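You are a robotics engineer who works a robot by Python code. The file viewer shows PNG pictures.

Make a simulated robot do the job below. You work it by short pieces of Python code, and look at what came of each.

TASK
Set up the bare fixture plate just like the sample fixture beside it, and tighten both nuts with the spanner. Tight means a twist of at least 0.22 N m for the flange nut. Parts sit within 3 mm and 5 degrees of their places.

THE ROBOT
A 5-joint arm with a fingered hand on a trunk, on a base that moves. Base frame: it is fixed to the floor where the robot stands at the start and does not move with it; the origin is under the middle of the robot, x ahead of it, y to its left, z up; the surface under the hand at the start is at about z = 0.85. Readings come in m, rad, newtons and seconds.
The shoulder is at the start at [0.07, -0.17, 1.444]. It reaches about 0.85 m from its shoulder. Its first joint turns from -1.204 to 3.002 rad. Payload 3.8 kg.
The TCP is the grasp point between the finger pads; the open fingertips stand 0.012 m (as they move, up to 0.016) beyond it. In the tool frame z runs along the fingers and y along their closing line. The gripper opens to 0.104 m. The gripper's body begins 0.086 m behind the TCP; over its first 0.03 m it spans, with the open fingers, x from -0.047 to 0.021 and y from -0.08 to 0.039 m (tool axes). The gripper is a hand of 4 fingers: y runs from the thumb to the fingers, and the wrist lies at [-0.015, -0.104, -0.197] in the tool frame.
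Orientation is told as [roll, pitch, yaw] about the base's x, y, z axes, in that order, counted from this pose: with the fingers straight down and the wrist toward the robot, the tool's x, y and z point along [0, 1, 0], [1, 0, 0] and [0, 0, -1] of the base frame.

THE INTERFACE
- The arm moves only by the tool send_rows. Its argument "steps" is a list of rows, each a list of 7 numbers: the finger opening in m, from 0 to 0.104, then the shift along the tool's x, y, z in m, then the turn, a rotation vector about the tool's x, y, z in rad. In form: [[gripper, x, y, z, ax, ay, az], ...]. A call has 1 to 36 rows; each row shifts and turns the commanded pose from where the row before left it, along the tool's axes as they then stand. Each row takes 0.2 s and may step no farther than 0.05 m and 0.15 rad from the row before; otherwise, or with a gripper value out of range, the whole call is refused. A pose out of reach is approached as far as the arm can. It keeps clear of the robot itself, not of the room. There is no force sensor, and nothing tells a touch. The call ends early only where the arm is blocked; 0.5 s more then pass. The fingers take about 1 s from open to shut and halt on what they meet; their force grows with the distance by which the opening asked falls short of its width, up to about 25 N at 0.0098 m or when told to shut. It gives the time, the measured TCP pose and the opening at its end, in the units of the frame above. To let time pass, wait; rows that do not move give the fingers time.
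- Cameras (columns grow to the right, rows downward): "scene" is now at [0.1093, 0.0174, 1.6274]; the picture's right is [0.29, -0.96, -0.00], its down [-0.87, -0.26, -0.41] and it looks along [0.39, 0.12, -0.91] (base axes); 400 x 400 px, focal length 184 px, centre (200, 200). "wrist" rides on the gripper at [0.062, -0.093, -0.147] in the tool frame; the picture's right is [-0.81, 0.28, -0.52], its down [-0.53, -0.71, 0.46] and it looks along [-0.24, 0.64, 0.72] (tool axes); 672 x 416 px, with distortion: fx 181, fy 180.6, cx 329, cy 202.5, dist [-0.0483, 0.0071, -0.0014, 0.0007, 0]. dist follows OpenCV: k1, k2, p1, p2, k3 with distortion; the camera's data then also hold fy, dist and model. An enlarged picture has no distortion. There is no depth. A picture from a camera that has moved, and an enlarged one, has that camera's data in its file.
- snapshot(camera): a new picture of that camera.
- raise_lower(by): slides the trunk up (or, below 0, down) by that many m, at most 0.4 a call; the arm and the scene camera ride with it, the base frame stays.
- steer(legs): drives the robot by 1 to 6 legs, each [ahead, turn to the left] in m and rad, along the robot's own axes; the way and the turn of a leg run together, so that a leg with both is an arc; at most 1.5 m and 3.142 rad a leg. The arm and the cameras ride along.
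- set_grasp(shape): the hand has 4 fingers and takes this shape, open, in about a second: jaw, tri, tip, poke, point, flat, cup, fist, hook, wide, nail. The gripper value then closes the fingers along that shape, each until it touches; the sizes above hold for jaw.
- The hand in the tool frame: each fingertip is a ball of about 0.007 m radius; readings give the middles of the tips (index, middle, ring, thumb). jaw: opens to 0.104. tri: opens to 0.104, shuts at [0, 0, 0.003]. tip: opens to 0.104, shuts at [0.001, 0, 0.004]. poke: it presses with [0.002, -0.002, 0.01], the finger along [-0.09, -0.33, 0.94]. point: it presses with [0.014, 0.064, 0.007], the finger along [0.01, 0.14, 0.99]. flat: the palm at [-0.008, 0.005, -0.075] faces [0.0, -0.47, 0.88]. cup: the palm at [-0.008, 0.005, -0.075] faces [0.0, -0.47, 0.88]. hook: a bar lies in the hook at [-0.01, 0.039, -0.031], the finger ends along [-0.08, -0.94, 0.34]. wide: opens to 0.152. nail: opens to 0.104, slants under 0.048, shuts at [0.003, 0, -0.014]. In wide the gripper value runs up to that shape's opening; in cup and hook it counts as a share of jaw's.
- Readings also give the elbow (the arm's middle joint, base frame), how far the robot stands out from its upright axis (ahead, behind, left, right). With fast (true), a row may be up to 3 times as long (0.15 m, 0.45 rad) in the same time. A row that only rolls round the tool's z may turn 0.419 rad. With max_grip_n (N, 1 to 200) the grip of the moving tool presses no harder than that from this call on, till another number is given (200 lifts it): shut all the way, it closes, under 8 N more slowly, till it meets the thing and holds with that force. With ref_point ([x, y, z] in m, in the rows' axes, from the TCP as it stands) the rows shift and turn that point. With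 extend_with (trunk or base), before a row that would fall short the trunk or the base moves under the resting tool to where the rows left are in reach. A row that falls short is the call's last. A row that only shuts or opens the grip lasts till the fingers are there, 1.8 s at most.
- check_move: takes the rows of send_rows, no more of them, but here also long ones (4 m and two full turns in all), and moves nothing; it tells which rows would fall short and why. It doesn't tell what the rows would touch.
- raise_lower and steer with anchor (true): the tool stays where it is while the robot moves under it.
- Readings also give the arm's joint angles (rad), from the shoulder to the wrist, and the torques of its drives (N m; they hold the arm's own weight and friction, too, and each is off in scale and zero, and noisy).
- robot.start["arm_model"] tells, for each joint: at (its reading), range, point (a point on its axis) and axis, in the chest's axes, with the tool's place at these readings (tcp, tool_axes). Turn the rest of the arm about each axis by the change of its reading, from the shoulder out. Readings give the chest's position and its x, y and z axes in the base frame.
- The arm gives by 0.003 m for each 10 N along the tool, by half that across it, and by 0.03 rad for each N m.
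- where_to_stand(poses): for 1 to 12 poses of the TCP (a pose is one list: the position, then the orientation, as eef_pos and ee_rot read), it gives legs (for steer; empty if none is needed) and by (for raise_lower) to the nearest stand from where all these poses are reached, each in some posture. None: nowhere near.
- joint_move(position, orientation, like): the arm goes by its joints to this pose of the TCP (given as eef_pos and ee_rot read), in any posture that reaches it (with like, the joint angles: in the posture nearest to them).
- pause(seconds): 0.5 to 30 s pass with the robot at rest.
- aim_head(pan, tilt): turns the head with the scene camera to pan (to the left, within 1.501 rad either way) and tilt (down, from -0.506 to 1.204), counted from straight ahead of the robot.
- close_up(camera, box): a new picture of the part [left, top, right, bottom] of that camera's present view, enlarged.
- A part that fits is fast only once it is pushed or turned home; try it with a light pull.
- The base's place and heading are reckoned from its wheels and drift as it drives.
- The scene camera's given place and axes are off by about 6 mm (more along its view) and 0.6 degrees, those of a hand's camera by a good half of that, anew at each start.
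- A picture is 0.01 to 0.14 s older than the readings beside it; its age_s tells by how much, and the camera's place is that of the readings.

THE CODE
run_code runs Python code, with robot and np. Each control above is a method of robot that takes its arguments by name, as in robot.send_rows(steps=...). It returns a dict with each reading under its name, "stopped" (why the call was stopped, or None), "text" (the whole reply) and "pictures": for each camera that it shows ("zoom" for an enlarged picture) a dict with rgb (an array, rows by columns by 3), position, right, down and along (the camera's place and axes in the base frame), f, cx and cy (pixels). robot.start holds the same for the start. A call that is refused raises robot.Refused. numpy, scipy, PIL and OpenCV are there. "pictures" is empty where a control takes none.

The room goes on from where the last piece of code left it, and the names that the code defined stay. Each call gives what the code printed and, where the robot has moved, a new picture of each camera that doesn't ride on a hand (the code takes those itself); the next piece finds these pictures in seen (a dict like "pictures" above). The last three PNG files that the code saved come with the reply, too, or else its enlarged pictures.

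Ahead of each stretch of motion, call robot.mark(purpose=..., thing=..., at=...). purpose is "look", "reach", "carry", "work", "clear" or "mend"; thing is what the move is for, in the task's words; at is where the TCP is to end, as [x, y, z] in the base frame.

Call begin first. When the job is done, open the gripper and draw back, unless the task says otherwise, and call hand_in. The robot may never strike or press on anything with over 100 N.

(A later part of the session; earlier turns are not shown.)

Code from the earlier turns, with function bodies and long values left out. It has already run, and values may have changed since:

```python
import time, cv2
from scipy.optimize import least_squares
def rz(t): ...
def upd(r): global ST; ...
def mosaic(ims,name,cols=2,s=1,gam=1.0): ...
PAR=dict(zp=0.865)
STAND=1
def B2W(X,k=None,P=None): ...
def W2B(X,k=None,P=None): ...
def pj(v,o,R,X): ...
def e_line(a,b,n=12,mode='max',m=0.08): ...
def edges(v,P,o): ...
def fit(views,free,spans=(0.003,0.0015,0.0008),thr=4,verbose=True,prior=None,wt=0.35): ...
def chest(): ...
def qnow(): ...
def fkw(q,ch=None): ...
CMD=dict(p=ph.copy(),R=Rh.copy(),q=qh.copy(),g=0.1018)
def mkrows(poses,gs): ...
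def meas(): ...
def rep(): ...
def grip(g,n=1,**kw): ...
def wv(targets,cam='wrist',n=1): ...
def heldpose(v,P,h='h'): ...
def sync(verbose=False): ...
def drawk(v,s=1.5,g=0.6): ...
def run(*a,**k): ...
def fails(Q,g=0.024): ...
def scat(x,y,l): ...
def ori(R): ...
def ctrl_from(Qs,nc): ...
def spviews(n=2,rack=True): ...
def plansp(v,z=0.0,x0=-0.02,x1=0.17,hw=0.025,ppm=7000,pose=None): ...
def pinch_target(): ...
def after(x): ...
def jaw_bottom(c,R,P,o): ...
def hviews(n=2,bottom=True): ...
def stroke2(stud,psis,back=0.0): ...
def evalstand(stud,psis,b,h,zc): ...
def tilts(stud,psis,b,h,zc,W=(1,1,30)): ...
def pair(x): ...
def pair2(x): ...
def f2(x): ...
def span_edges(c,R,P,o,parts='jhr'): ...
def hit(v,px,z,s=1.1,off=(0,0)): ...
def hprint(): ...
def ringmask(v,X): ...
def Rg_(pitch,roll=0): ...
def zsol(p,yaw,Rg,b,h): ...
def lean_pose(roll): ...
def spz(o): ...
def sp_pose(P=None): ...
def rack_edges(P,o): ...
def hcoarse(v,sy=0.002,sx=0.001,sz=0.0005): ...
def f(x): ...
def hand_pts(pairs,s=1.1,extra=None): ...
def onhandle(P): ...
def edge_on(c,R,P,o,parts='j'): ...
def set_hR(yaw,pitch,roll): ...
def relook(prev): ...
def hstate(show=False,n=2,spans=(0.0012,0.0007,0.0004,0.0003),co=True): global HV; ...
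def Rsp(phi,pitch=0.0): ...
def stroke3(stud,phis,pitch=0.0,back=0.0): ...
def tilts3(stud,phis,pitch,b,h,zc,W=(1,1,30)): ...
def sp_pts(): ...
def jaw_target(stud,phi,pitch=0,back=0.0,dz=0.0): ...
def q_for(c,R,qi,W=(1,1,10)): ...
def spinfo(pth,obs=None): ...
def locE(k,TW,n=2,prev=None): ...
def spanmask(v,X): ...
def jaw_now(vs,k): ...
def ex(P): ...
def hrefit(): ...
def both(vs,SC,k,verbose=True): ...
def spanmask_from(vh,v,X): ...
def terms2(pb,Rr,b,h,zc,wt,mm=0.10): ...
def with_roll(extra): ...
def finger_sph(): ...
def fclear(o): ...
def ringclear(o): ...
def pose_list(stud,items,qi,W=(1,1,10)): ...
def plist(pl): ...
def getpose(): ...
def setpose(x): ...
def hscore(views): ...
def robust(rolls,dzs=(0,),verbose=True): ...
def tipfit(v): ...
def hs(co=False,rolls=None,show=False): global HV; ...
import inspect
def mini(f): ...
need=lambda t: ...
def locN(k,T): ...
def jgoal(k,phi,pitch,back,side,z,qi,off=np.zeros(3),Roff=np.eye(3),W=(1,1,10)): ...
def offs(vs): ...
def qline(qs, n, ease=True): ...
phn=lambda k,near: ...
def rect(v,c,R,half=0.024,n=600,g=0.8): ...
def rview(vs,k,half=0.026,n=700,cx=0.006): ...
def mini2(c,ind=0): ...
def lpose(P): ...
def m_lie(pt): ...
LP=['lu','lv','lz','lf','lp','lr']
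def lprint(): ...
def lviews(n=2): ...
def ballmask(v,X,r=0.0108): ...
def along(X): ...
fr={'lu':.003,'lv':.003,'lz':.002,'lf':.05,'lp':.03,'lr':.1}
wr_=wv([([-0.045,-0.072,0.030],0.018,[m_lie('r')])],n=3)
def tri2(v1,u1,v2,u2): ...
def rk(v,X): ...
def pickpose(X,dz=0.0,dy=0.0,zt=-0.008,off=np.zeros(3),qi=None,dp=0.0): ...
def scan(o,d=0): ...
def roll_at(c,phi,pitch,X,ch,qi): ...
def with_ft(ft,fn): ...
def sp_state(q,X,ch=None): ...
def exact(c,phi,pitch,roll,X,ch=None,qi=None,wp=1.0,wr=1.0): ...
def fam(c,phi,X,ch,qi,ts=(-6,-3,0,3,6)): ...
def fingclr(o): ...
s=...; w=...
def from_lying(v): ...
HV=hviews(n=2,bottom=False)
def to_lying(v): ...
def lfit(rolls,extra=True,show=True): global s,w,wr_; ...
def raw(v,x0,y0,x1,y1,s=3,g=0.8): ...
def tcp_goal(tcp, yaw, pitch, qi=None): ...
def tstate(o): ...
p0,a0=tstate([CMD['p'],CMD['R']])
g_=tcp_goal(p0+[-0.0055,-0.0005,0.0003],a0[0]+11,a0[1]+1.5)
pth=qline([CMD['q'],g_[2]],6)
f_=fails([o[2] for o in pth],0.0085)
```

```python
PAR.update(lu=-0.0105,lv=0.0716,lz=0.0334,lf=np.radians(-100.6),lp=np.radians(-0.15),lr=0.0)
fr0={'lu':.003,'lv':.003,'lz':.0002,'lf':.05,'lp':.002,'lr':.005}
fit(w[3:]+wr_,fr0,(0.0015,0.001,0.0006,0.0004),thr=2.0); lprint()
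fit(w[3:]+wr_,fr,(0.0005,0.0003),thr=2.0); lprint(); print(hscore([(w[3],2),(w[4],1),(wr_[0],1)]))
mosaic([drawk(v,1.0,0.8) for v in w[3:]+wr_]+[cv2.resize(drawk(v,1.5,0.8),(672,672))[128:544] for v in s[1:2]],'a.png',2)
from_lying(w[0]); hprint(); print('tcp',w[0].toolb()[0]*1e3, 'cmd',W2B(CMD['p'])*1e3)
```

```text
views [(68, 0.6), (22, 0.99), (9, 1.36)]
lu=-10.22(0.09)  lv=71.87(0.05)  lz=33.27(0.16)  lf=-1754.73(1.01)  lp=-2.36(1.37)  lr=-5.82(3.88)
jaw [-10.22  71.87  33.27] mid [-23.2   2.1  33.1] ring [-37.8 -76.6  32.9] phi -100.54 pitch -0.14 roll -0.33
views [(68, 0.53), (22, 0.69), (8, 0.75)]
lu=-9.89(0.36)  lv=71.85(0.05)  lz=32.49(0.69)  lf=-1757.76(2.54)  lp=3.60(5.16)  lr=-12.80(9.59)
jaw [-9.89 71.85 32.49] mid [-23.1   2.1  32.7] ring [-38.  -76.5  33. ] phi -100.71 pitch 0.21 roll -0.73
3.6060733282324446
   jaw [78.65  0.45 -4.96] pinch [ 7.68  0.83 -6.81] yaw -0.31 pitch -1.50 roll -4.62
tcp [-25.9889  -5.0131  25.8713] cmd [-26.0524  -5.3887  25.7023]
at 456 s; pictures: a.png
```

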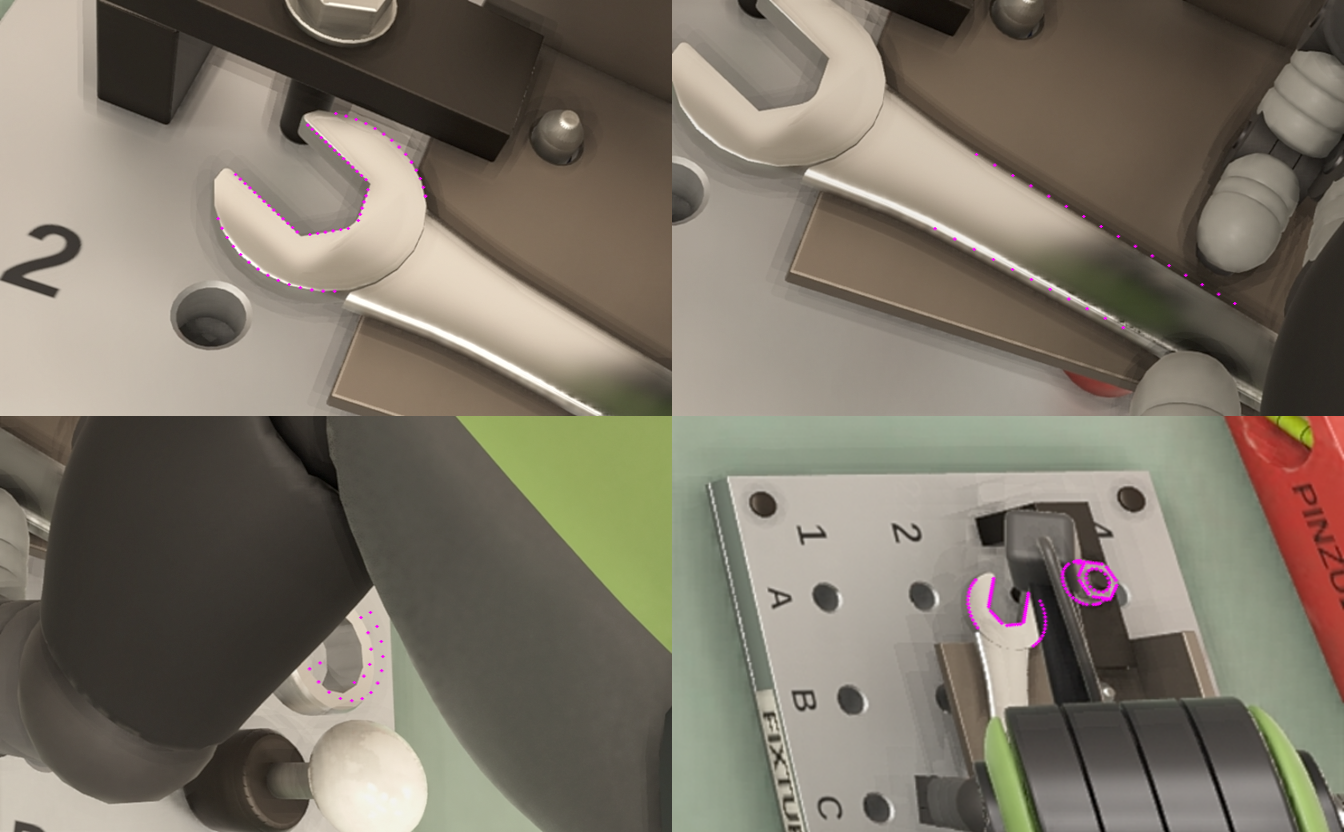

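```python
PAR.update(lu=-0.01022,lv=0.07187,lz=0.03335,lf=np.radians(-100.6),lp=np.radians(-0.15),lr=0.0)
t_=wv([([-0.05,-0.078,0.03],0.02,[m_lie('r'),'plate'])],n=4); t_[0].keep=None
for j in range(6): PAR[f'n{t_[0].pose}_{j}']=PAR[f'n{w[0].pose}_{j}']
im=drawk(t_[0],2,0.9); o_,R_=t_[0].camb(PAR); b=np.array([-0.06,-0.08,0.039]); d=(b-o_)/np.linalg.norm(b-o_); e1=np.cross(d,[0,0,1]); e1/=np.linalg.norm(e1); e2=np.cross(d,e1)
for a in np.linspace(0,2*np.pi,40):
    u=pj(t_[0],o_,R_,(b+0.01*(e1*np.cos(a)+e2*np.sin(a)))[None])[0]*2; cv2.circle(im,(int(u[0]),int(u[1])),1,(0,255,255),-1)
mosaic([im],'a.png',1); mini2(span_edges.__code__)
```

```text
== span_edges ('c', 'R', 'P', 'o', 'parts') 
 
 
 R c build_tu2 <code object <lambda> at 0x7fa47cc4e120, make_fun set_func ->T frozen R .T o c - @ call1 ->oc build_li0 ->E, P 'jW' [] P 'jA' [] P 'jT' [] ->Z, A ->W_ R rz A call1 @ ->Rj Rj c build_tu2 <code object <lambda> at 0x7fa47cc4e230, make_fun set_func ->J np .sign PAR 'jA' [] call1 ->sg rz -0.25 sg * call1 oc @ ->oj 
 'j' parts contains pop_jump 
 P 'jD' [] ->D, D W_ np .tan np .pi 6 / call1 * - ->x1 
 (1, -1) get_iter for_iter ->s 
 E .append e_line J P 'jTip' [] unary_ne s W_ * Z call3 J x1 s W_ * Z call3 14 s oj 1 [] * W_ bool(<) pop_jump 'near' jump_for 'max' 0.06 call5 call1 pop_top 
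 E .append e_line J x1 s W_ * Z call3 J D 0 Z call3 6 'near' 0.15 call5 call1 pop_top jump_bac 
 end_for pop_top 
 ((0.75, 2.2), (-2.2, -0.75)) get_iter for_iter unpack_s ->a0 ->a1 E .append e_circ T P 'jC' [] P 'jCy' [] Z call3 P 'jR' [] 14 a0 0.15 sg * + a1 0.15 sg * + 'near' R call7 call1 pop_top jump_bac end_for pop_top 
 'h' parts contains pop_jump 
 (1, -1) get_iter for_iter ->s E .append e_line T 0.032 P 'jo' [] s P 'jh' [] * + 0 call3 T 0.128 P 'jo2' [] s P 'jh2' [] * + 0 call3 30 'near' 0.0 call5 call1 pop_top jump_bac end_for pop_top 
 'r' parts contains pop_jump 
 E .append e_circ T P 'jL' [] 0 P 'jt' [] call3 P 'jr' [] 24 'near' R ('mode', 'R') call5 call1 pop_top E .append e_circ T P 'jL' [] 0 P 'jt' [] call3 0.0073 16 'max' R ('mode', 'R') call5 call1 pop_top 
 E return_v
   == <lambda> () 
    
    c R np .array a call1 @ + return_v
   == <lambda> () 
    
    c Rj np .array a call1 @ + return_v
at 456 s; pictures: a.png
```

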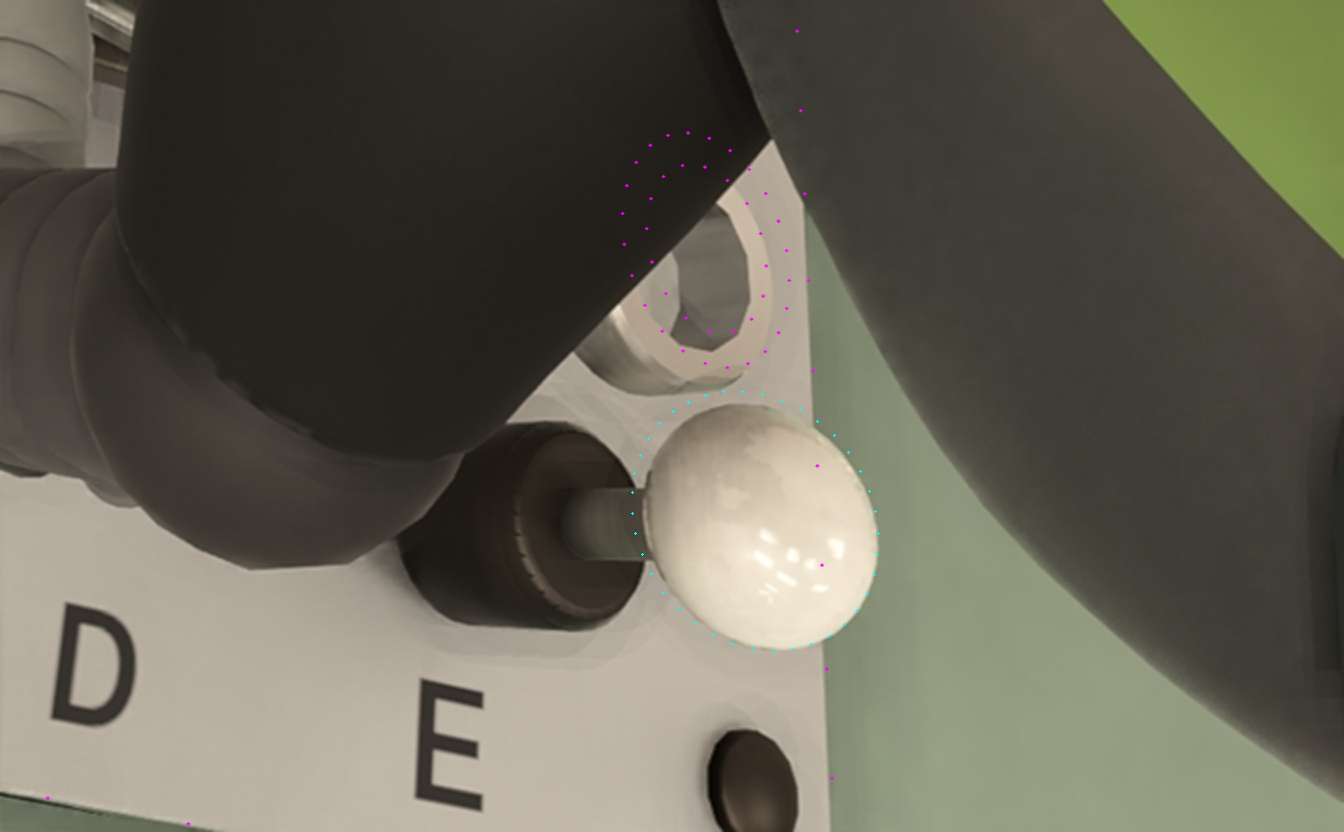

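```python
print({k:round(PAR[k]*1e3,2) for k in ['jt','jL','jr','jo','jo2','jh','jh2','jCy','jTip']})
jt_old=PAR['jt']
t_[0].objs=[m_lie('r')]
def rk2(v,X):
    o,R=v.camb(PAR); u=pj(v,o,R,X)*2; return (u[:,0]+u[:,1]*0.95>925)
t_[0].keep=rk2
PAR['jt']=jt_old-0.0018; PAR['lf']=np.radians(-100.9)
fit(w[3:]+t_,{**fr0,'jt':.003},(0.001,0.0006,0.0004,0.0003),thr=2.0); lprint()
mosaic([drawk(t_[0],1,0.9),drawk(w[4],1,0.9),drawk(w[3],1,0.9)],'a.png',2)
from_lying(w[0]); hprint()
```

```text
{'jt': 4.74, 'jL': 151.19, 'jr': 10.17, 'jo': -1.7, 'jo2': 0.0, 'jh': 7.2, 'jh2': 6.1, 'jCy': -0.43, 'jTip': 9.5}
views [(68, 0.47), (27, 1.27), (22, 0.32)]
lu=-10.22(0.09)  lv=71.89(0.05)  lz=33.24(0.17)  lf=-1765.05(0.75)  lp=-2.64(1.52)  lr=-2.99(3.87)  jt=3.02(0.25)
jaw [-10.22  71.89  33.24] mid [-23.9   2.2  33.1] ring [-39.4 -76.3  32.8] phi -101.13 pitch -0.15 roll -0.17
   jaw [78.64  0.05 -5.67] pinch [ 7.66 -0.04 -7.04] yaw 0.07 pitch -1.11 roll -5.19
at 456 s; pictures: a.png
```

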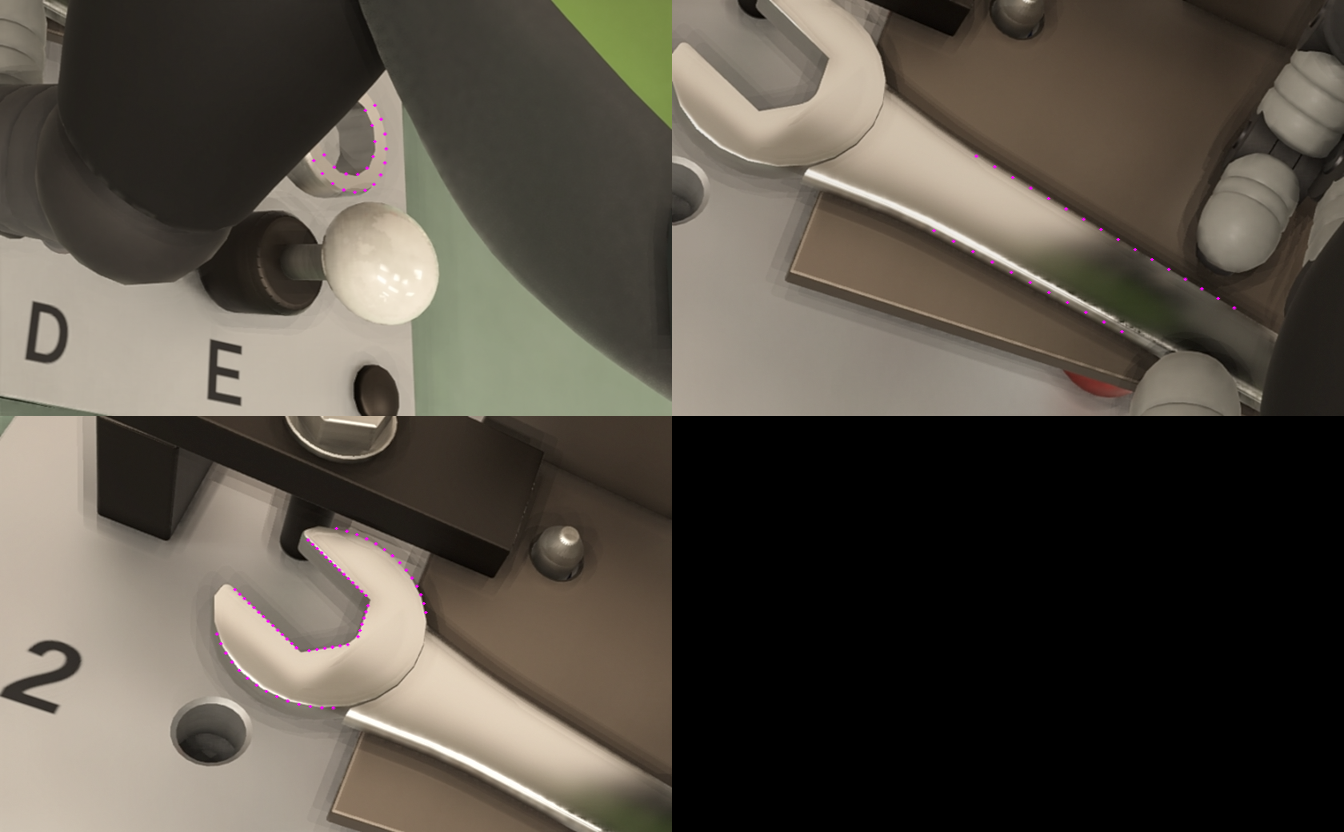

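```python
p0,a0=tstate([CMD['p'],CMD['R']])
g_=tcp_goal(p0+rz(PAR['lf'])@[-0.002,0,0],a0[0],a0[1]+0.6)
pth=qline([CMD['q'],g_[2]],1); f_=fails([o[2] for o in pth],0.005); print(f_)
robot.mark(purpose='reach',thing='spanner, flat on the workpiece',at=[float(x) for x in g_[0]])
rows=mkrows([o[:2] for o in pth],[0.005])+[[0.005,0,0,0,0,0,0]]
upd(robot.send_rows(steps=rows,max_grip_n=4)); CMD.update(p=g_[0].copy(),R=g_[1].copy(),q=g_[2].copy(),g=0.005); sync(); rep()
print(ST['opening'],ST['fingertips'])
def hfit(rolls=None,show=True):
    global HV
    HV=hviews(n=2,bottom=False)
    HV[2].keep=lambda v,X: ringmask(v,X)&ballmask(v,X)
    r0=getpose()[5]
    robust(rolls or (r0,r0-4,r0+4),(0,),verbose=True)
    print('   opening',ST['opening'],(np.array(ST['fingertips'])[[0,3]]*1e3).round(1).tolist())
    if show: mosaic([drawk(HV[0],1.0,0.8),drawk(HV[1],1.0,0.8),drawk(HV[2],1.0,1.1)],'a.png',2)
x=getpose(); x[0]-=0.002; x[3]=-1.5; setpose(x); hfit()
```

```text
([], '')
t 456.6 bench mm [-24.1  -4.   26.9] err mm [ 1.6 -0.6  1.2] rot err [ 1. -2.  0.] yaw -11.0 tilt 5.4 open 0.0106 chest z 1.4781 tq [-0.55, 6.91, 2.84, 0.01, 0.0]
0.0106 [[0.003, 0.0113, -0.0134], [-0.0085, -0.0043, -0.0475], [-0.0249, -0.007, -0.0551], [0.0023, -0.0125, -0.0138]]
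2.59 [ 6.   1.6 -5.6  0.1 -2.3 -6.8]
2.70 [ 5.8  0.9 -6.9 -0.6 -1.4 -4.3]
2.76 [ 5.8  0.8 -7.1 -0.8 -1.2 -3.8]
   jaw [76.93  1.7  -2.77] pinch [ 5.99  1.62 -5.64] yaw 0.06 pitch -2.32 roll -6.76
   opening 0.0106 [[3.0, 11.3, -13.4], [2.3, -12.5, -13.8]]
at 457 s; pictures: scene, a.png
```

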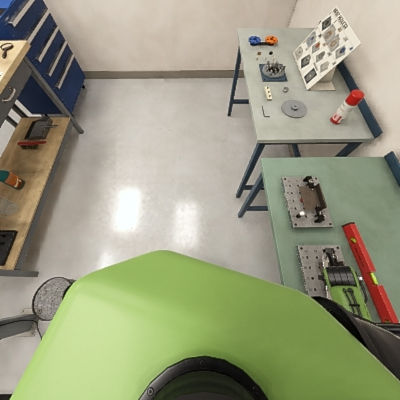

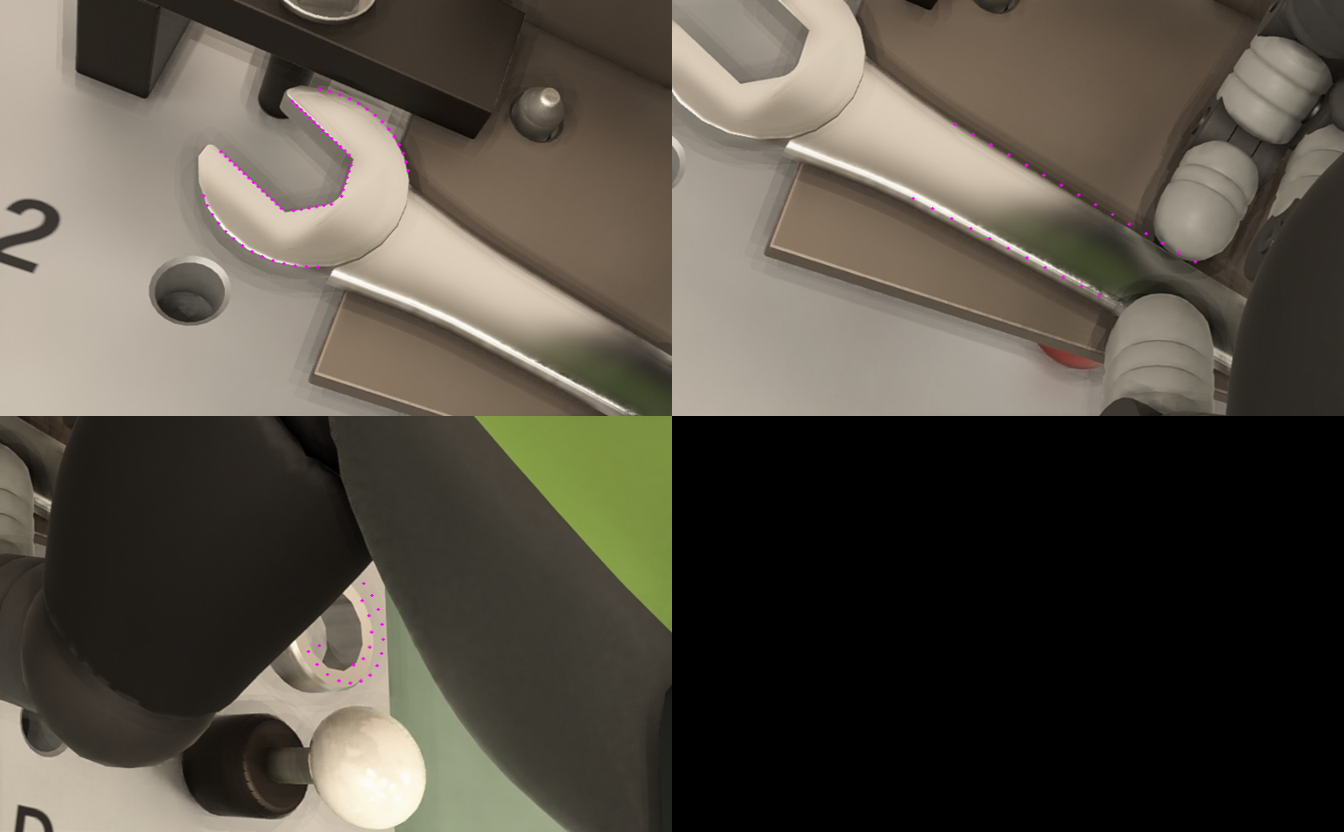

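```python
w,s=lviews(n=3); lw={f'n{w[0].pose}_{j}':0.003 for j in range(6)}
fit(w[:3],{**lw,'kAa':.05},(0.002,0.001,0.0005,0.0003),prior={j:0 for j in lw},thr=2.5)
c,R=lpose(PAR); wr_=wv([(c+R@[0.151,0,0],0.018,[m_lie('r')])],n=3)
for j in range(6): PAR[f'n{wr_[0].pose}_{j}']=PAR[f'n{w[0].pose}_{j}']
mini2(ringmask.__code__); mini2(hcoarse.__code__)
wr_[0].keep=lambda v,X: ringmask(v,X)&ballmask(v,X)
JOLD={k:PAR[k] for k in ['jR','jC','jCy','jW','jD','jh','jo','jo2','jh2','jt','jA','jT']}
PAR.update(lz=0.03335,lp=np.radians(-0.15),lr=0.0)
fit(w[3:]+wr_,{'lu':.003,'lv':.003,'lf':.05},(0.0015,0.001,0.0006,0.0004),thr=2.0); lprint()
print('tcp',w[0].toolb()[0]*1e3); from_lying(w[0]); hprint()
mosaic([drawk(w[3],2.2,0.9)[150:750,350:1050],raw(w[3],159,68,477,341,2.2,0.9)[:600,:700]],'a.png',2); mosaic([drawk(w[4],1,0.9),drawk(wr_[0],1,0.9)],'b.png',2)
```

```text
views [(91, 0.39), (47, 1.04), (68, 0.46)]
kAa=376.56(15.68)
== ringmask ('v', 'X') 
 
 v .camb PAR call1 unpack_s ->o, R pj v, o R, X call4 ->u np .asarray v .p 'rgb' [] np .float32 call2 .mean -1 call1 ->a cv2 .dilate cv2 .GaussianBlur a (0, 0) 2 call3 95 < .astype np .uint8 call1 np .ones (9, 9) np .uint8 call2 call2 ->dark 
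 dark np .clip u None None build_sl2 1 build_tu2 [] .astype int call1 0 a .shape 0 [] 1 - call3 np .clip u None None build_sl2 0 build_tu2 [] .astype int call1 0 a .shape 1 [] 1 - call3 build_tu2 [] 0 == return_v
== hcoarse ('v', 'sy', 'sx', 'sz') 
 
 hR call0 ->R0_ href call0 R0_ build_li0 (0.151, 0, 0) list_ext @ + ->r0 coarse v, sy sx, sz ('hy', 'hx', 'hz') build_co3 300 (3, 1.5) ('iters', 'blurs') call4 pop_top 
 r0 href call0 - ->d, d np .linalg .norm d call1 /= ->d logR rv np .cross R0_ None None build_sl2 0 build_tu2 [] d call2 call1 R0_ @ FL .T @ call1 ->w PAR .update w 0 [] w 1 [] w 2 [] ('ha', 'hb', 'hc') call3 pop_top return_c
views [(68, 0.62), (25, 1.02), (19, 0.37)]
lu=-9.86(0.03)  lv=72.05(0.05)  lf=-1757.71(0.50)
jaw [-9.86 72.05 33.35] mid [-23.1   2.3  33.2] ring [-37.9 -76.3  33. ] phi -100.71 pitch -0.15 roll 0.00
tcp [-25.1839  -3.3629  26.9558]
   jaw [77.01 -0.1  -5.71] pinch [ 6.01  0.43 -6.22] yaw -0.43 pitch -0.41 roll -5.20
at 457 s; pictures: a.png, b.png
```

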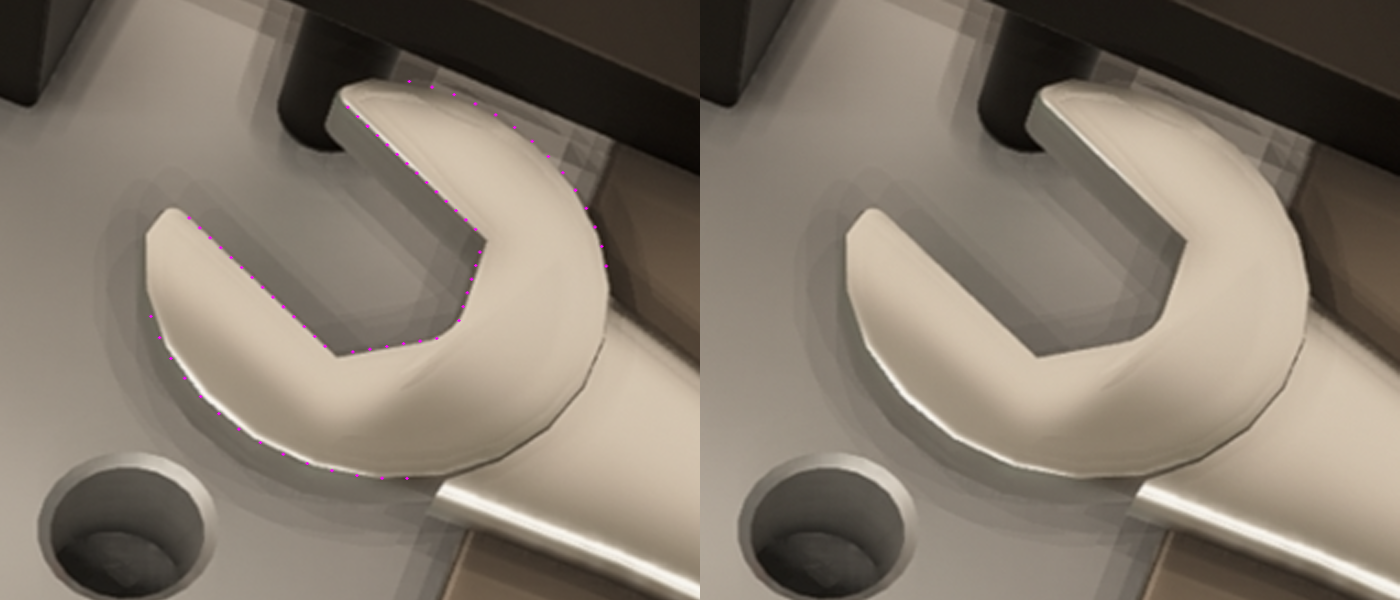

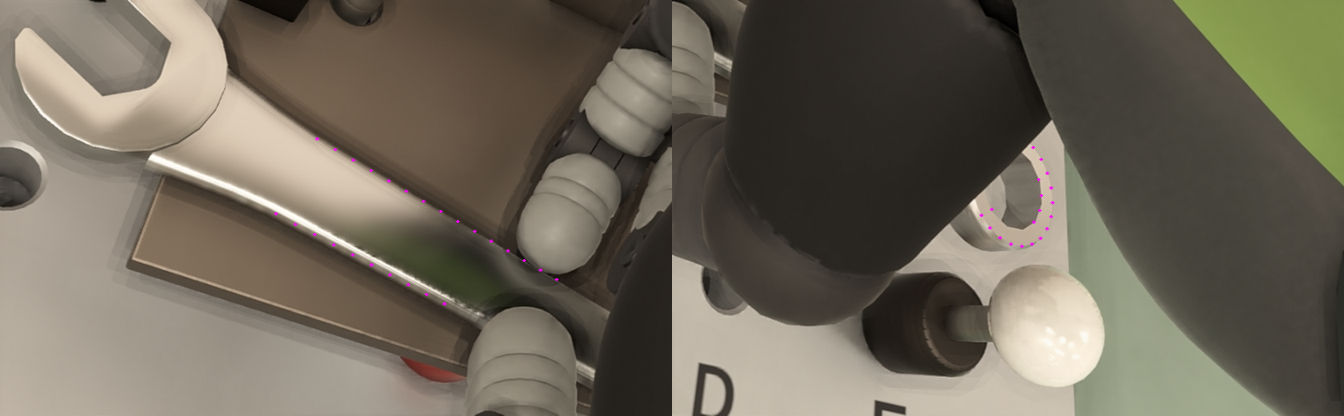

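```python
PAR.update(lz=0.0337,lp=np.radians(-0.35))
fit(w[3:]+wr_,{'lu':.003,'lv':.003,'lf':.05,'jt':.002},(0.0006,0.0004),thr=2.0); lprint()
c,R=lpose(PAR); half=0.020;n=1200
im=rect(w[3],c+R@[0.003,0,PAR['jT']],R,half,n,1.0)
px=lambda x,y:(int((x-0.003+half)/(2*half)*(n-1)+.5),int((half-y)/(2*half)*(n-1)+.5))
for k in range(-15,24,5):
    for j in range(-20,21,5): cv2.circle(im,px(k*1e-3,j*1e-3),2,(255,0,0) if k or j else (0,255,0),-1)
mosaic([im],'a.png',1)
```

```text
views [(68, 0.64), (24, 0.94), (17, 0.42)]
lu=-10.08(0.04)  lv=71.95(0.06)  lf=-1755.77(0.61)  jt=3.04(0.10)
jaw [-10.08  71.95  33.7 ] mid [-23.1   2.2  33.3] ring [-37.9 -76.5  32.8] phi -100.60 pitch -0.35 roll 0.00
at 457 s; pictures: a.png
```

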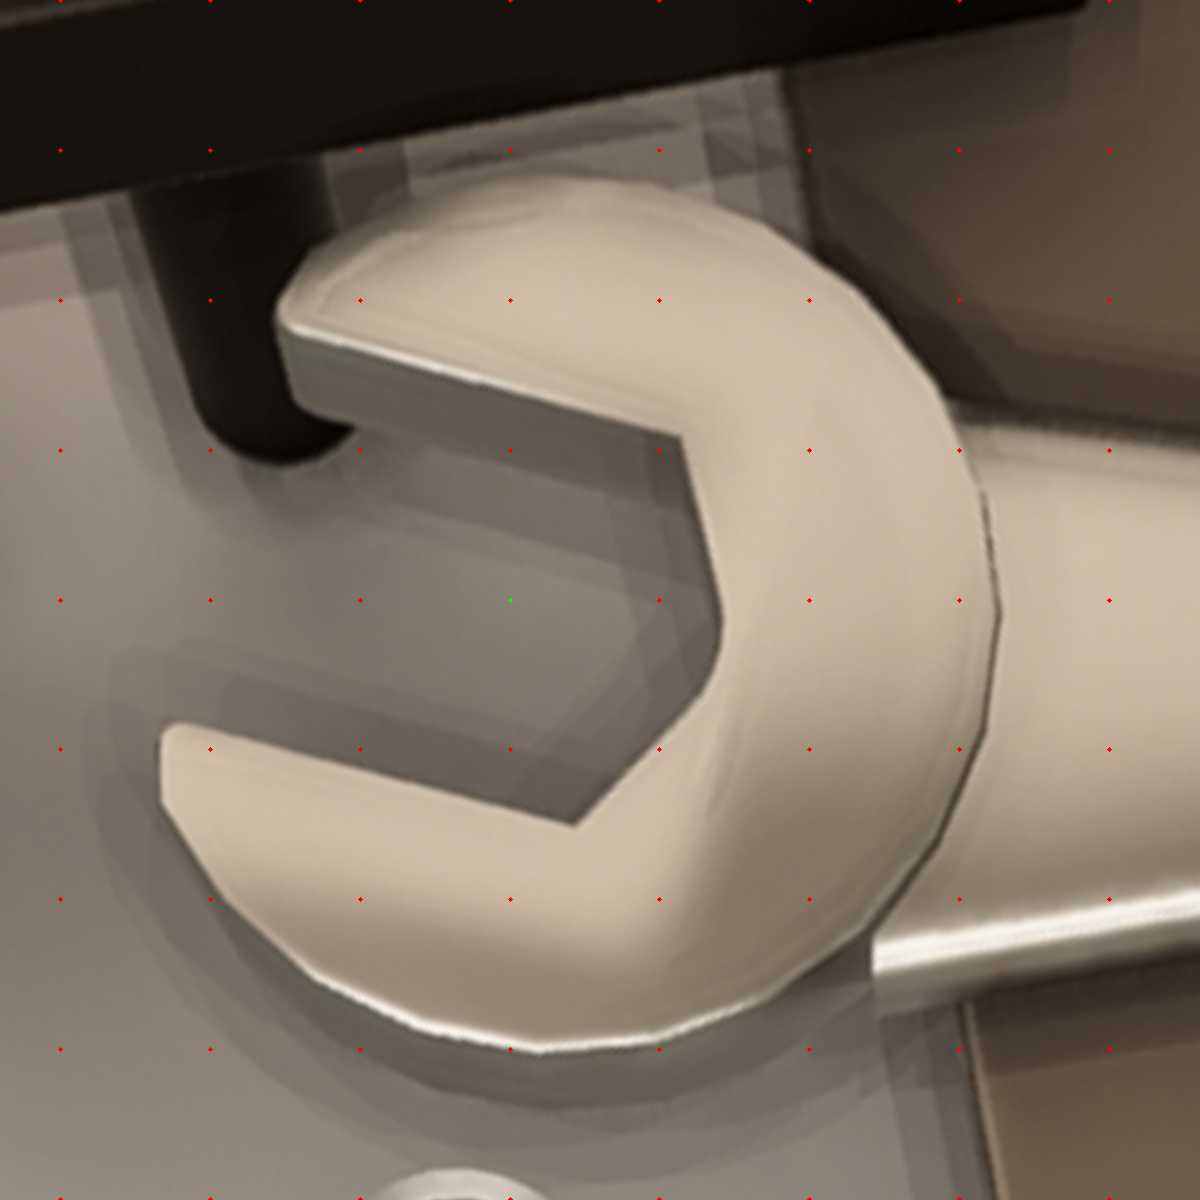

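```python
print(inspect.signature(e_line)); mini2(e_line.__code__)
VP=lambda L: np.array([[(x-510)/29.975e3,(600-y)/29.975e3] for x,y in L])
SEG=[(VP([(300,335),(682,436)]),12,'max'),(VP([(682,436),(722,605)]),6,'max'),(VP([(708,690),(575,826)]),6,'max'),(VP([(575,826),(190,725)]),12,'max'),(VP([(162,745),(161,795)]),3,'max')]
OUT=VP([(161,800),(225,900),(313,978),(420,1032),(540,1054),(660,1042),(772,998),(870,928),(938,845),(985,735),(1001,615),(985,495),(940,385),(865,295),(770,225),(660,184),(545,174),(425,196),(320,250),(283,295)])
for i in range(len(OUT)-1):
    if i in(7,8,9,10,11): continue
    SEG.append((OUT[i:i+2].copy(),4 if i<18 else 2,'near'))
# refine each segment on the rectified picture
from scipy.ndimage import map_coordinates,gaussian_filter
G_=gaussian_filter(rect(w[3],c+R@[0.003,0,PAR['jT']],R,half,n,1.0).astype(float).mean(-1),2)
P2=lambda p: np.c_[(half-p[:,1])/(2*half)*(n-1),(p[:,0]-0.003+half)/(2*half)*(n-1)].T
for k,(S,m,md) in enumerate(SEG):
    d=S[1]-S[0]; nn=np.array([-d[1],d[0]])/np.linalg.norm(d); offs_=[]
    for ts in(np.linspace(0.1,0.45,8),np.linspace(0.55,0.9,8)):
        sg=np.linspace(-0.0004,0.0004,33)
        pr=np.array([map_coordinates(G_,P2(S[0]+ts[:,None]*d+nn*s_),order=1).mean() for s_ in sg]); g=np.abs(np.gradient(pr)); offs_.append((sg[g.argmax()],g.max()))
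    if min(o[1] for o in offs_)>0.6 and max(abs(o[0]) for o in offs_)<0.00035:
        a,b=offs_[0][0],offs_[1][0]; S[0]+=nn*(a-(b-a)*0.3); S[1]+=nn*(b+(b-a)*0.3)
    print(k,np.round(np.array(offs_)*[1e3,1],2).ravel())
span_edges0=span_edges if 'span_edges0' not in globals() else span_edges0
def span_edges(c,R,P,o,parts):
    E=span_edges0(c,R,P,o,parts.replace('j','')) if parts.replace('j','') else []
    if 'j' in parts:
        for S,m,md in SEG: E.append(e_line(c+R@[S[0,0],S[0,1],P['jT']],c+R@[S[1,0],S[1,1],P['jT']],m,md,0.12))
    return E
x0=[PAR[k] for k in LP]
fit(w[3:4]+wr_,fr,(0.0005,0.0003,0.0002),thr=2.0); lprint()
mosaic([drawk(w[3],2.2,0.9)[150:750,350:1050]],'a.png',1)
PAR.update(zip(LP,x0)); from_lying(w[0]); hprint(); H_REF=getpose().copy()
```

```text
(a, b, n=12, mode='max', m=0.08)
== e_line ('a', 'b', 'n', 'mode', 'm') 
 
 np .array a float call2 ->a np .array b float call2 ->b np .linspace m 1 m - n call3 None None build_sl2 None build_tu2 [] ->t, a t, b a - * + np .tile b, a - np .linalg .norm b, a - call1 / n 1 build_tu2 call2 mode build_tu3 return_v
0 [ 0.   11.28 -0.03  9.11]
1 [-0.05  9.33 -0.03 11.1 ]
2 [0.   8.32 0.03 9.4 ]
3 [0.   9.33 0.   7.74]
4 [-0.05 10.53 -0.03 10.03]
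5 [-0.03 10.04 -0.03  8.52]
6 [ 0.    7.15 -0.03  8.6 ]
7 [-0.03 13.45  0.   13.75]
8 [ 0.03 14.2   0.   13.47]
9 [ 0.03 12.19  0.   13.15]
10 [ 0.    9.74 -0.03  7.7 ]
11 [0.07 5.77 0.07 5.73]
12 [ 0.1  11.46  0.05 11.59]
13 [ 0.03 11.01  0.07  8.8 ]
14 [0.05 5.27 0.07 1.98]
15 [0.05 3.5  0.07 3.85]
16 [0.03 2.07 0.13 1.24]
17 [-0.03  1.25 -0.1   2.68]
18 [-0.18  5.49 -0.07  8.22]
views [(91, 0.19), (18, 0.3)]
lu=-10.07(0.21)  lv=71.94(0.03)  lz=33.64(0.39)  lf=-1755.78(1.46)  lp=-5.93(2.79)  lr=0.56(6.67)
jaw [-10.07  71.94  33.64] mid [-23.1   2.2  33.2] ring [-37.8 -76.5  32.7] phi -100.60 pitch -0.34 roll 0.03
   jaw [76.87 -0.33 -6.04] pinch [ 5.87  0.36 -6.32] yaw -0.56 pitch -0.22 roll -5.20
at 457 s; pictures: a.png
```

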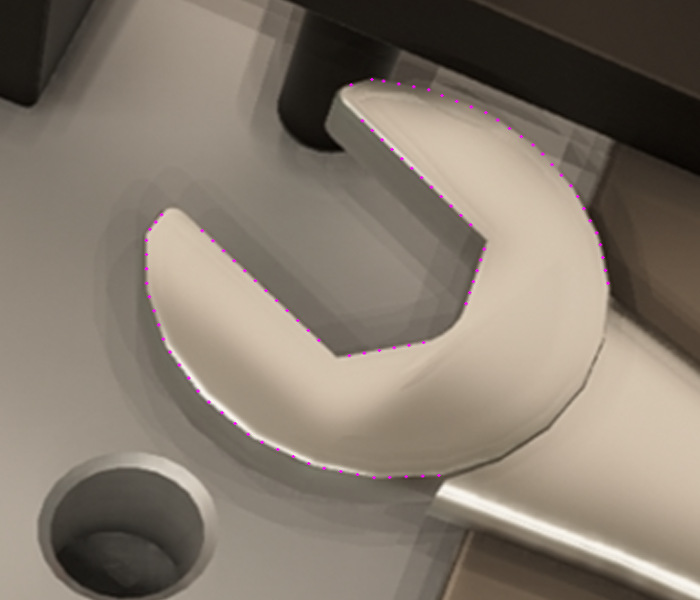

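```python
def shift_search(v,R=28,blur=1.2):
    o,Rc=v.camb(PAR); X,T,_=edges(v,PAR,o)
    u=pj(v,o,Rc,X); t=pj(v,o,Rc,X+T*1e-4)-u; t/=np.linalg.norm(t,axis=1)[:,None]; nn=np.c_[-t[:,1],t[:,0]]
    a=np.asarray(v.p['rgb'],np.float32).mean(-1); g=gaussian_filter(a,blur); gy,gx=np.gradient(g)
    dark=cv2.dilate((cv2.GaussianBlur(a,(0,0),2)<95).astype(np.uint8),np.ones((7,7),np.uint8)) if getattr(v,'isring',False) else np.zeros_like(a)
    gx=gx*(1-dark); gy=gy*(1-dark)
    best=[]; s=np.arange(-R,R+1,1.0); DX,DY=np.meshgrid(s,s); U=u[None]+np.c_[DX.ravel(),DY.ravel()][:,None]-0.5
    co=[U[...,1],U[...,0]]; sc=np.sqrt(np.abs(map_coordinates(gx,co,order=1)*nn[:,0]+map_coordinates(gy,co,order=1)*nn[:,1])).sum(1)
    k=sc.argmax(); return np.array([DX.ravel()[k],DY.ravel()[k]])
def hfit(show=True,rolls=None,R=28,verbose=False):
    global HV
    HV=hviews(n=2,bottom=False); HV[0].keep=None; HV[2].keep=ringmask; HV[2].isring=True
    x0=getpose().copy(); out=[]
    for dr in (rolls or (0,-5,5)):
        x=x0.copy(); x[5]+=dr; setpose(x)
        def uv():
            c,Rr=heldpose(HV[0],PAR); c2,R2=heldpose(HV[2],PAR)
            return pj(HV[0],*HV[0].camb(PAR),(c+Rr@[0.002,0,0.0027])[None])[0],pj(HV[2],*HV[2].camb(PAR),(c2+R2@[0.151,0,0.003])[None])[0]
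        a,b=uv(); a=a+shift_search(HV[0],R); b=b+shift_search(HV[2],R)
        def f(z):
            setpose(np.r_[z[:3]*1e-3,z[3:],x[5]]); a2,b2=uv(); return np.r_[a2-a,b2-b,(z[1]-x[1]*1e3)*1.0]
        z=least_squares(f,np.r_[x[:3]*1e3,x[3:5]],diff_step=None).x; f(z)
        fit([HV[0],HV[2]],{'hx':.005,'hy':.005,'hz':.003,'ha':.1,'hb':.1,'hc':.1},(0.0006,0.0004,0.0003,0.0002),thr=2.0,verbose=False)
        out.append((hscore([(HV[0],2),(HV[2],1)]),getpose().copy()))
    out.sort(key=lambda a:a[0])
    if verbose:
        for sc,x in out: print('   %.2f'%sc,(x*[1e3,1e3,1e3,1,1,1]).round(1))
    setpose(out[0][1]); hprint(); print('   score %.2f'%out[0][0],'opening',ST['opening'],(np.array(ST['fingertips'])[[0,3]]*1e3).round(1).tolist())
    if show: mosaic([drawk(HV[0],1.0,0.8),drawk(HV[1],1.0,0.8),drawk(HV[2],1.0,1.1)],'a.png',2)
hfit(False,verbose=True); setpose(H_REF)
p0,a0=tstate([CMD['p'],CMD['R']])
g_=tcp_goal(p0+[0,0,0.006],a0[0],a0[1]); pth=qline([CMD['q'],g_[2]],3); f_=fails([o[2] for o in pth],0.005); print(f_)
if not f_[0]:
    robot.mark(purpose='carry',thing='spanner to the first flange nut',at=[float(x) for x in B2W(np.array([-0.012,0.011,0.047]))])
    run(pth,0.005); hfit(verbose=True); spinfo([[*meas(),qnow()]])
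```

```text
1.14 [ 5.9  0.4 -6.2 -0.5 -0.3 -5.4]
   1.14 [ 5.9  0.4 -6.2 -0.5 -0.3 -5.4]
   3.88 [  8.2   0.9  -4.1   6.7 -10.    1. ]
   jaw [76.88 -0.27 -5.88] pinch [ 5.88  0.39 -6.23] yaw -0.54 pitch -0.28 roll -5.37
   score 1.14 opening 0.0106 [[3.0, 11.3, -13.4], [2.3, -12.5, -13.8]]
([], '')
t 457.5 bench mm [-24.   -3.9  30.3] err mm [ 1.7 -0.5 -1.4] rot err [ 2. -1.  0.] yaw -11.0 tilt 5.1 open 0.0087 chest z 1.4781 tq [-0.59, 8.82, 3.78, -0.17, 0.13]
   1.17 [ 6.6 -0.5 -5.6 -0.4 -3.4 -5.7]
   1.17 [ 6.6 -0.5 -5.6 -0.4 -3.4 -5.7]
   1.18 [ 6.6 -0.5 -5.6 -0.5 -3.4 -5.6]
   jaw [77.45 -1.04 -1.36] pinch [ 6.58 -0.49 -5.57] yaw -0.44 pitch -3.40 roll -5.72
   score 1.17 opening 0.0087 [[4.7, 10.8, -15.1], [3.4, -13.2, -15.2]]
tcp [-24.  -4.  30.] jaw [-10.1  72.3  32.5] phi -100.2 pitch 2.8 roll 0.7 clr 0 3 [-0.46  0.62  1.74 -1.28  1.74]
at 458 s; pictures: scene, a.png
```

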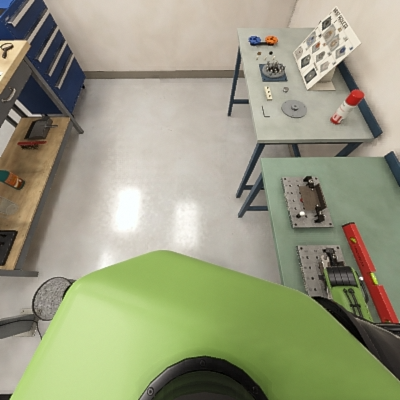

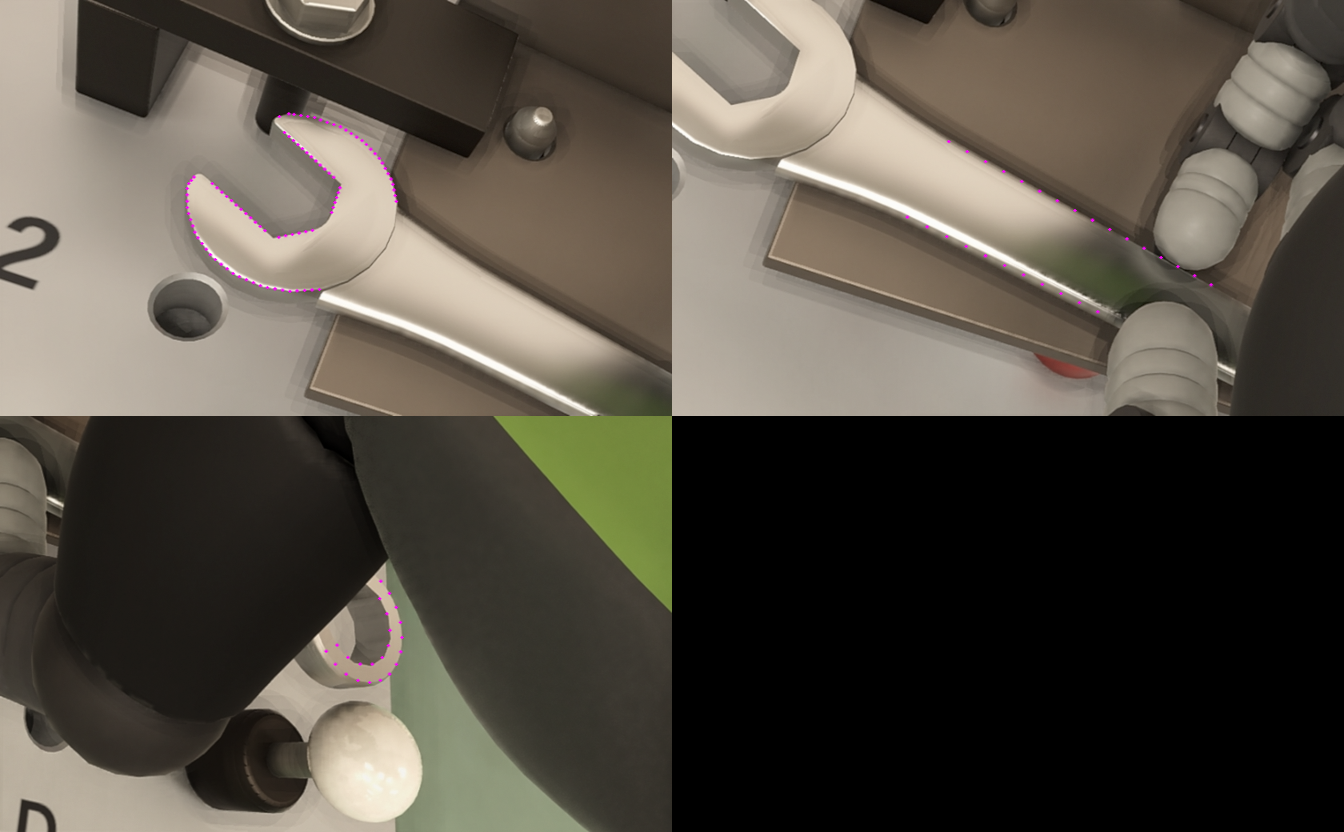

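```python
p0,a0=tstate([CMD['p'],CMD['R']]); print(p0*1e3)
ax=rz(np.radians(-100.4))@[-1,0,0]
def P_(d,z): return tcp_goal(np.r_[(p0+ax*d)[:2],z],a0[0],a0[1])
pth=[P_(0,0.0285),P_(0,0.0272),P_(0,0.0272),P_(0.0025,0.0272),P_(0.0049,0.0268),P_(0.0049,0.0245),P_(0.0049,0.0225)]
gs=[0.005,0.005,0.0165,0.0165,0.0165,0.0165,0.0165]
f_=fails([o[2] for o in pth],0.0165); print(f_)
if not f_[0]:
    robot.mark(purpose='mend',thing='spanner: pinch again at its balance point',at=[float(x) for x in pth[-1][0]])
    run(pth,gs)
    x=H_REF.copy(); x[0]-=0.0045; x[2]-=0.002; setpose(x); hfit(verbose=True); spinfo([[*meas(),qnow()]])
```

```text
[-25.7373  -3.424   31.7735]
([], '')
t 459.8 bench mm [-23.6   0.1  25.8] err mm [ 1.2 -1.3  3.3] rot err [ 2. -7. -3.] yaw -11.1 tilt 5.4 open 0.0163 chest z 1.4787 tq [-0.17, 4.25, 2.09, 0.66, -0.05]
   1.26 [ 1.4 -1.2 -7.5 -0.6 -0.3 -5.5]
   1.67 [ 1.4 -1.1 -7.4 -0.5 -0.4 -5.3]
   3.42 [ 1.9  0.6 -3.2  3.1 -5.8 -6.4]
   jaw [72.4  -1.96 -7.18] pinch [ 1.41 -1.17 -7.54] yaw -0.63 pitch -0.30 roll -5.49
   score 1.26 opening 0.0163 [[3.9, 13.7, -15.3], [2.9, -16.0, -15.2]]
tcp [-24.   0.  26.] jaw [-10.9  71.3  33.8] phi -100.5 pitch -0.3 roll 0.2 clr -1 -2 [-0.44  0.61  1.7  -1.27  1.73]
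at 460 s; pictures: scene, a.png
```

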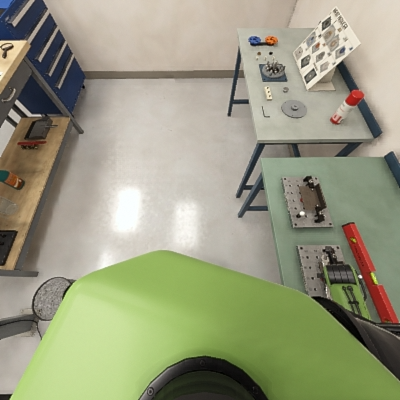

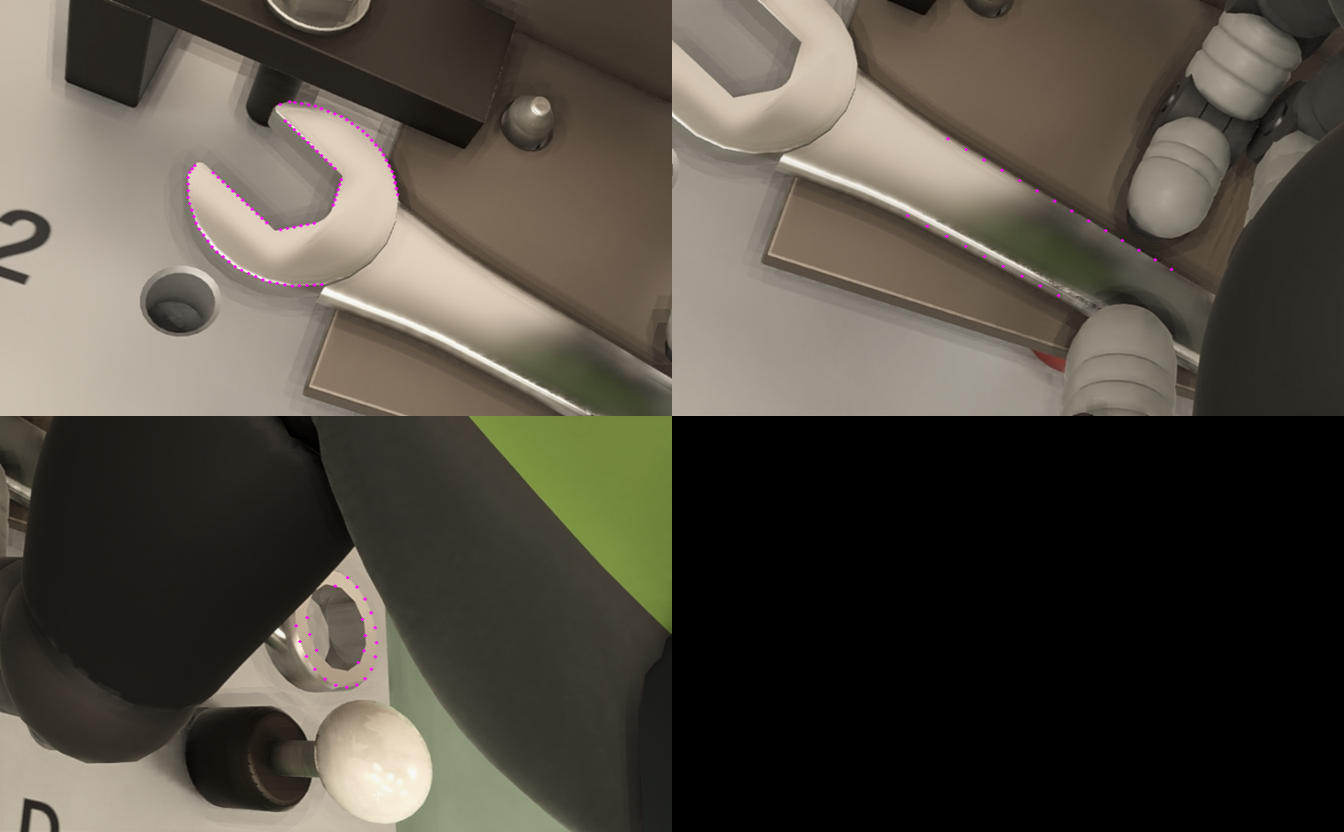

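```python
robot.mark(purpose='carry',thing='spanner to the first flange nut',at=[float(x) for x in B2W(np.array([-0.010,0.014,0.047]))])
upd(robot.send_rows(steps=[[0.004,0,0,0,0,0,0]]*3,max_grip_n=5)); CMD['g']=0.004; rep(); hfit(False)
pth=[P_(0.0049,z) for z in(0.0237,0.025,0.0262,0.0275,0.029,0.031,0.033)]
f_=fails([o[2] for o in pth],0.004); print(f_)
if not f_[0]:
    run(pth,0.004); hfit(verbose=True); spinfo([[*meas(),qnow()]])
```

```text
t 461.3 bench mm [-23.7   2.3  25.5] err mm [1.2 0.8 3. ] rot err [ 4. -5. -1.] yaw -11.0 tilt 5.5 open 0.0124 chest z 1.4786 tq [-1.8, 4.96, 2.14, 0.11, -0.07]
   jaw [71.68 -1.49 -7.95] pinch [ 0.69 -0.07 -8.36] yaw -1.15 pitch -0.33 roll -7.41
   score 1.35 opening 0.0124 [[3.2, 11.6, -16.1], [2.7, -12.8, -15.8]]
([], '')
t 463.1 bench mm [-25.1   0.5  31.4] err mm [-0.3 -0.9 -1.6] rot err [ 0. -3. -2.] yaw -11.1 tilt 4.9 open 0.0094 chest z 1.4772 tq [-0.44, 8.91, 3.47, -0.08, 0.11]
   1.42 [ 0.6 -0.1 -6.8 -2.8 -4.9 -0.6]
   3.25 [ 0.8  0.4 -7.7 -2.7 -5.  -7.6]
   3.39 [  1.    0.4  -8.5  -2.6  -4.7 -13.4]
   jaw [71.26 -3.55 -0.79] pinch [ 0.6  -0.11 -6.82] yaw -2.79 pitch -4.86 roll -0.64
   score 1.42 opening 0.0094 [[4.7, 10.3, -13.7], [1.8, -13.0, -14.8]]
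tcp [-25.   0.  31.] jaw [-14.8  71.   33. ] phi -97.9 pitch 4.2 roll -4.3 clr 2 4 [-0.45  0.62  1.74 -1.29  1.74]
at 463 s; pictures: scene, a.png
```

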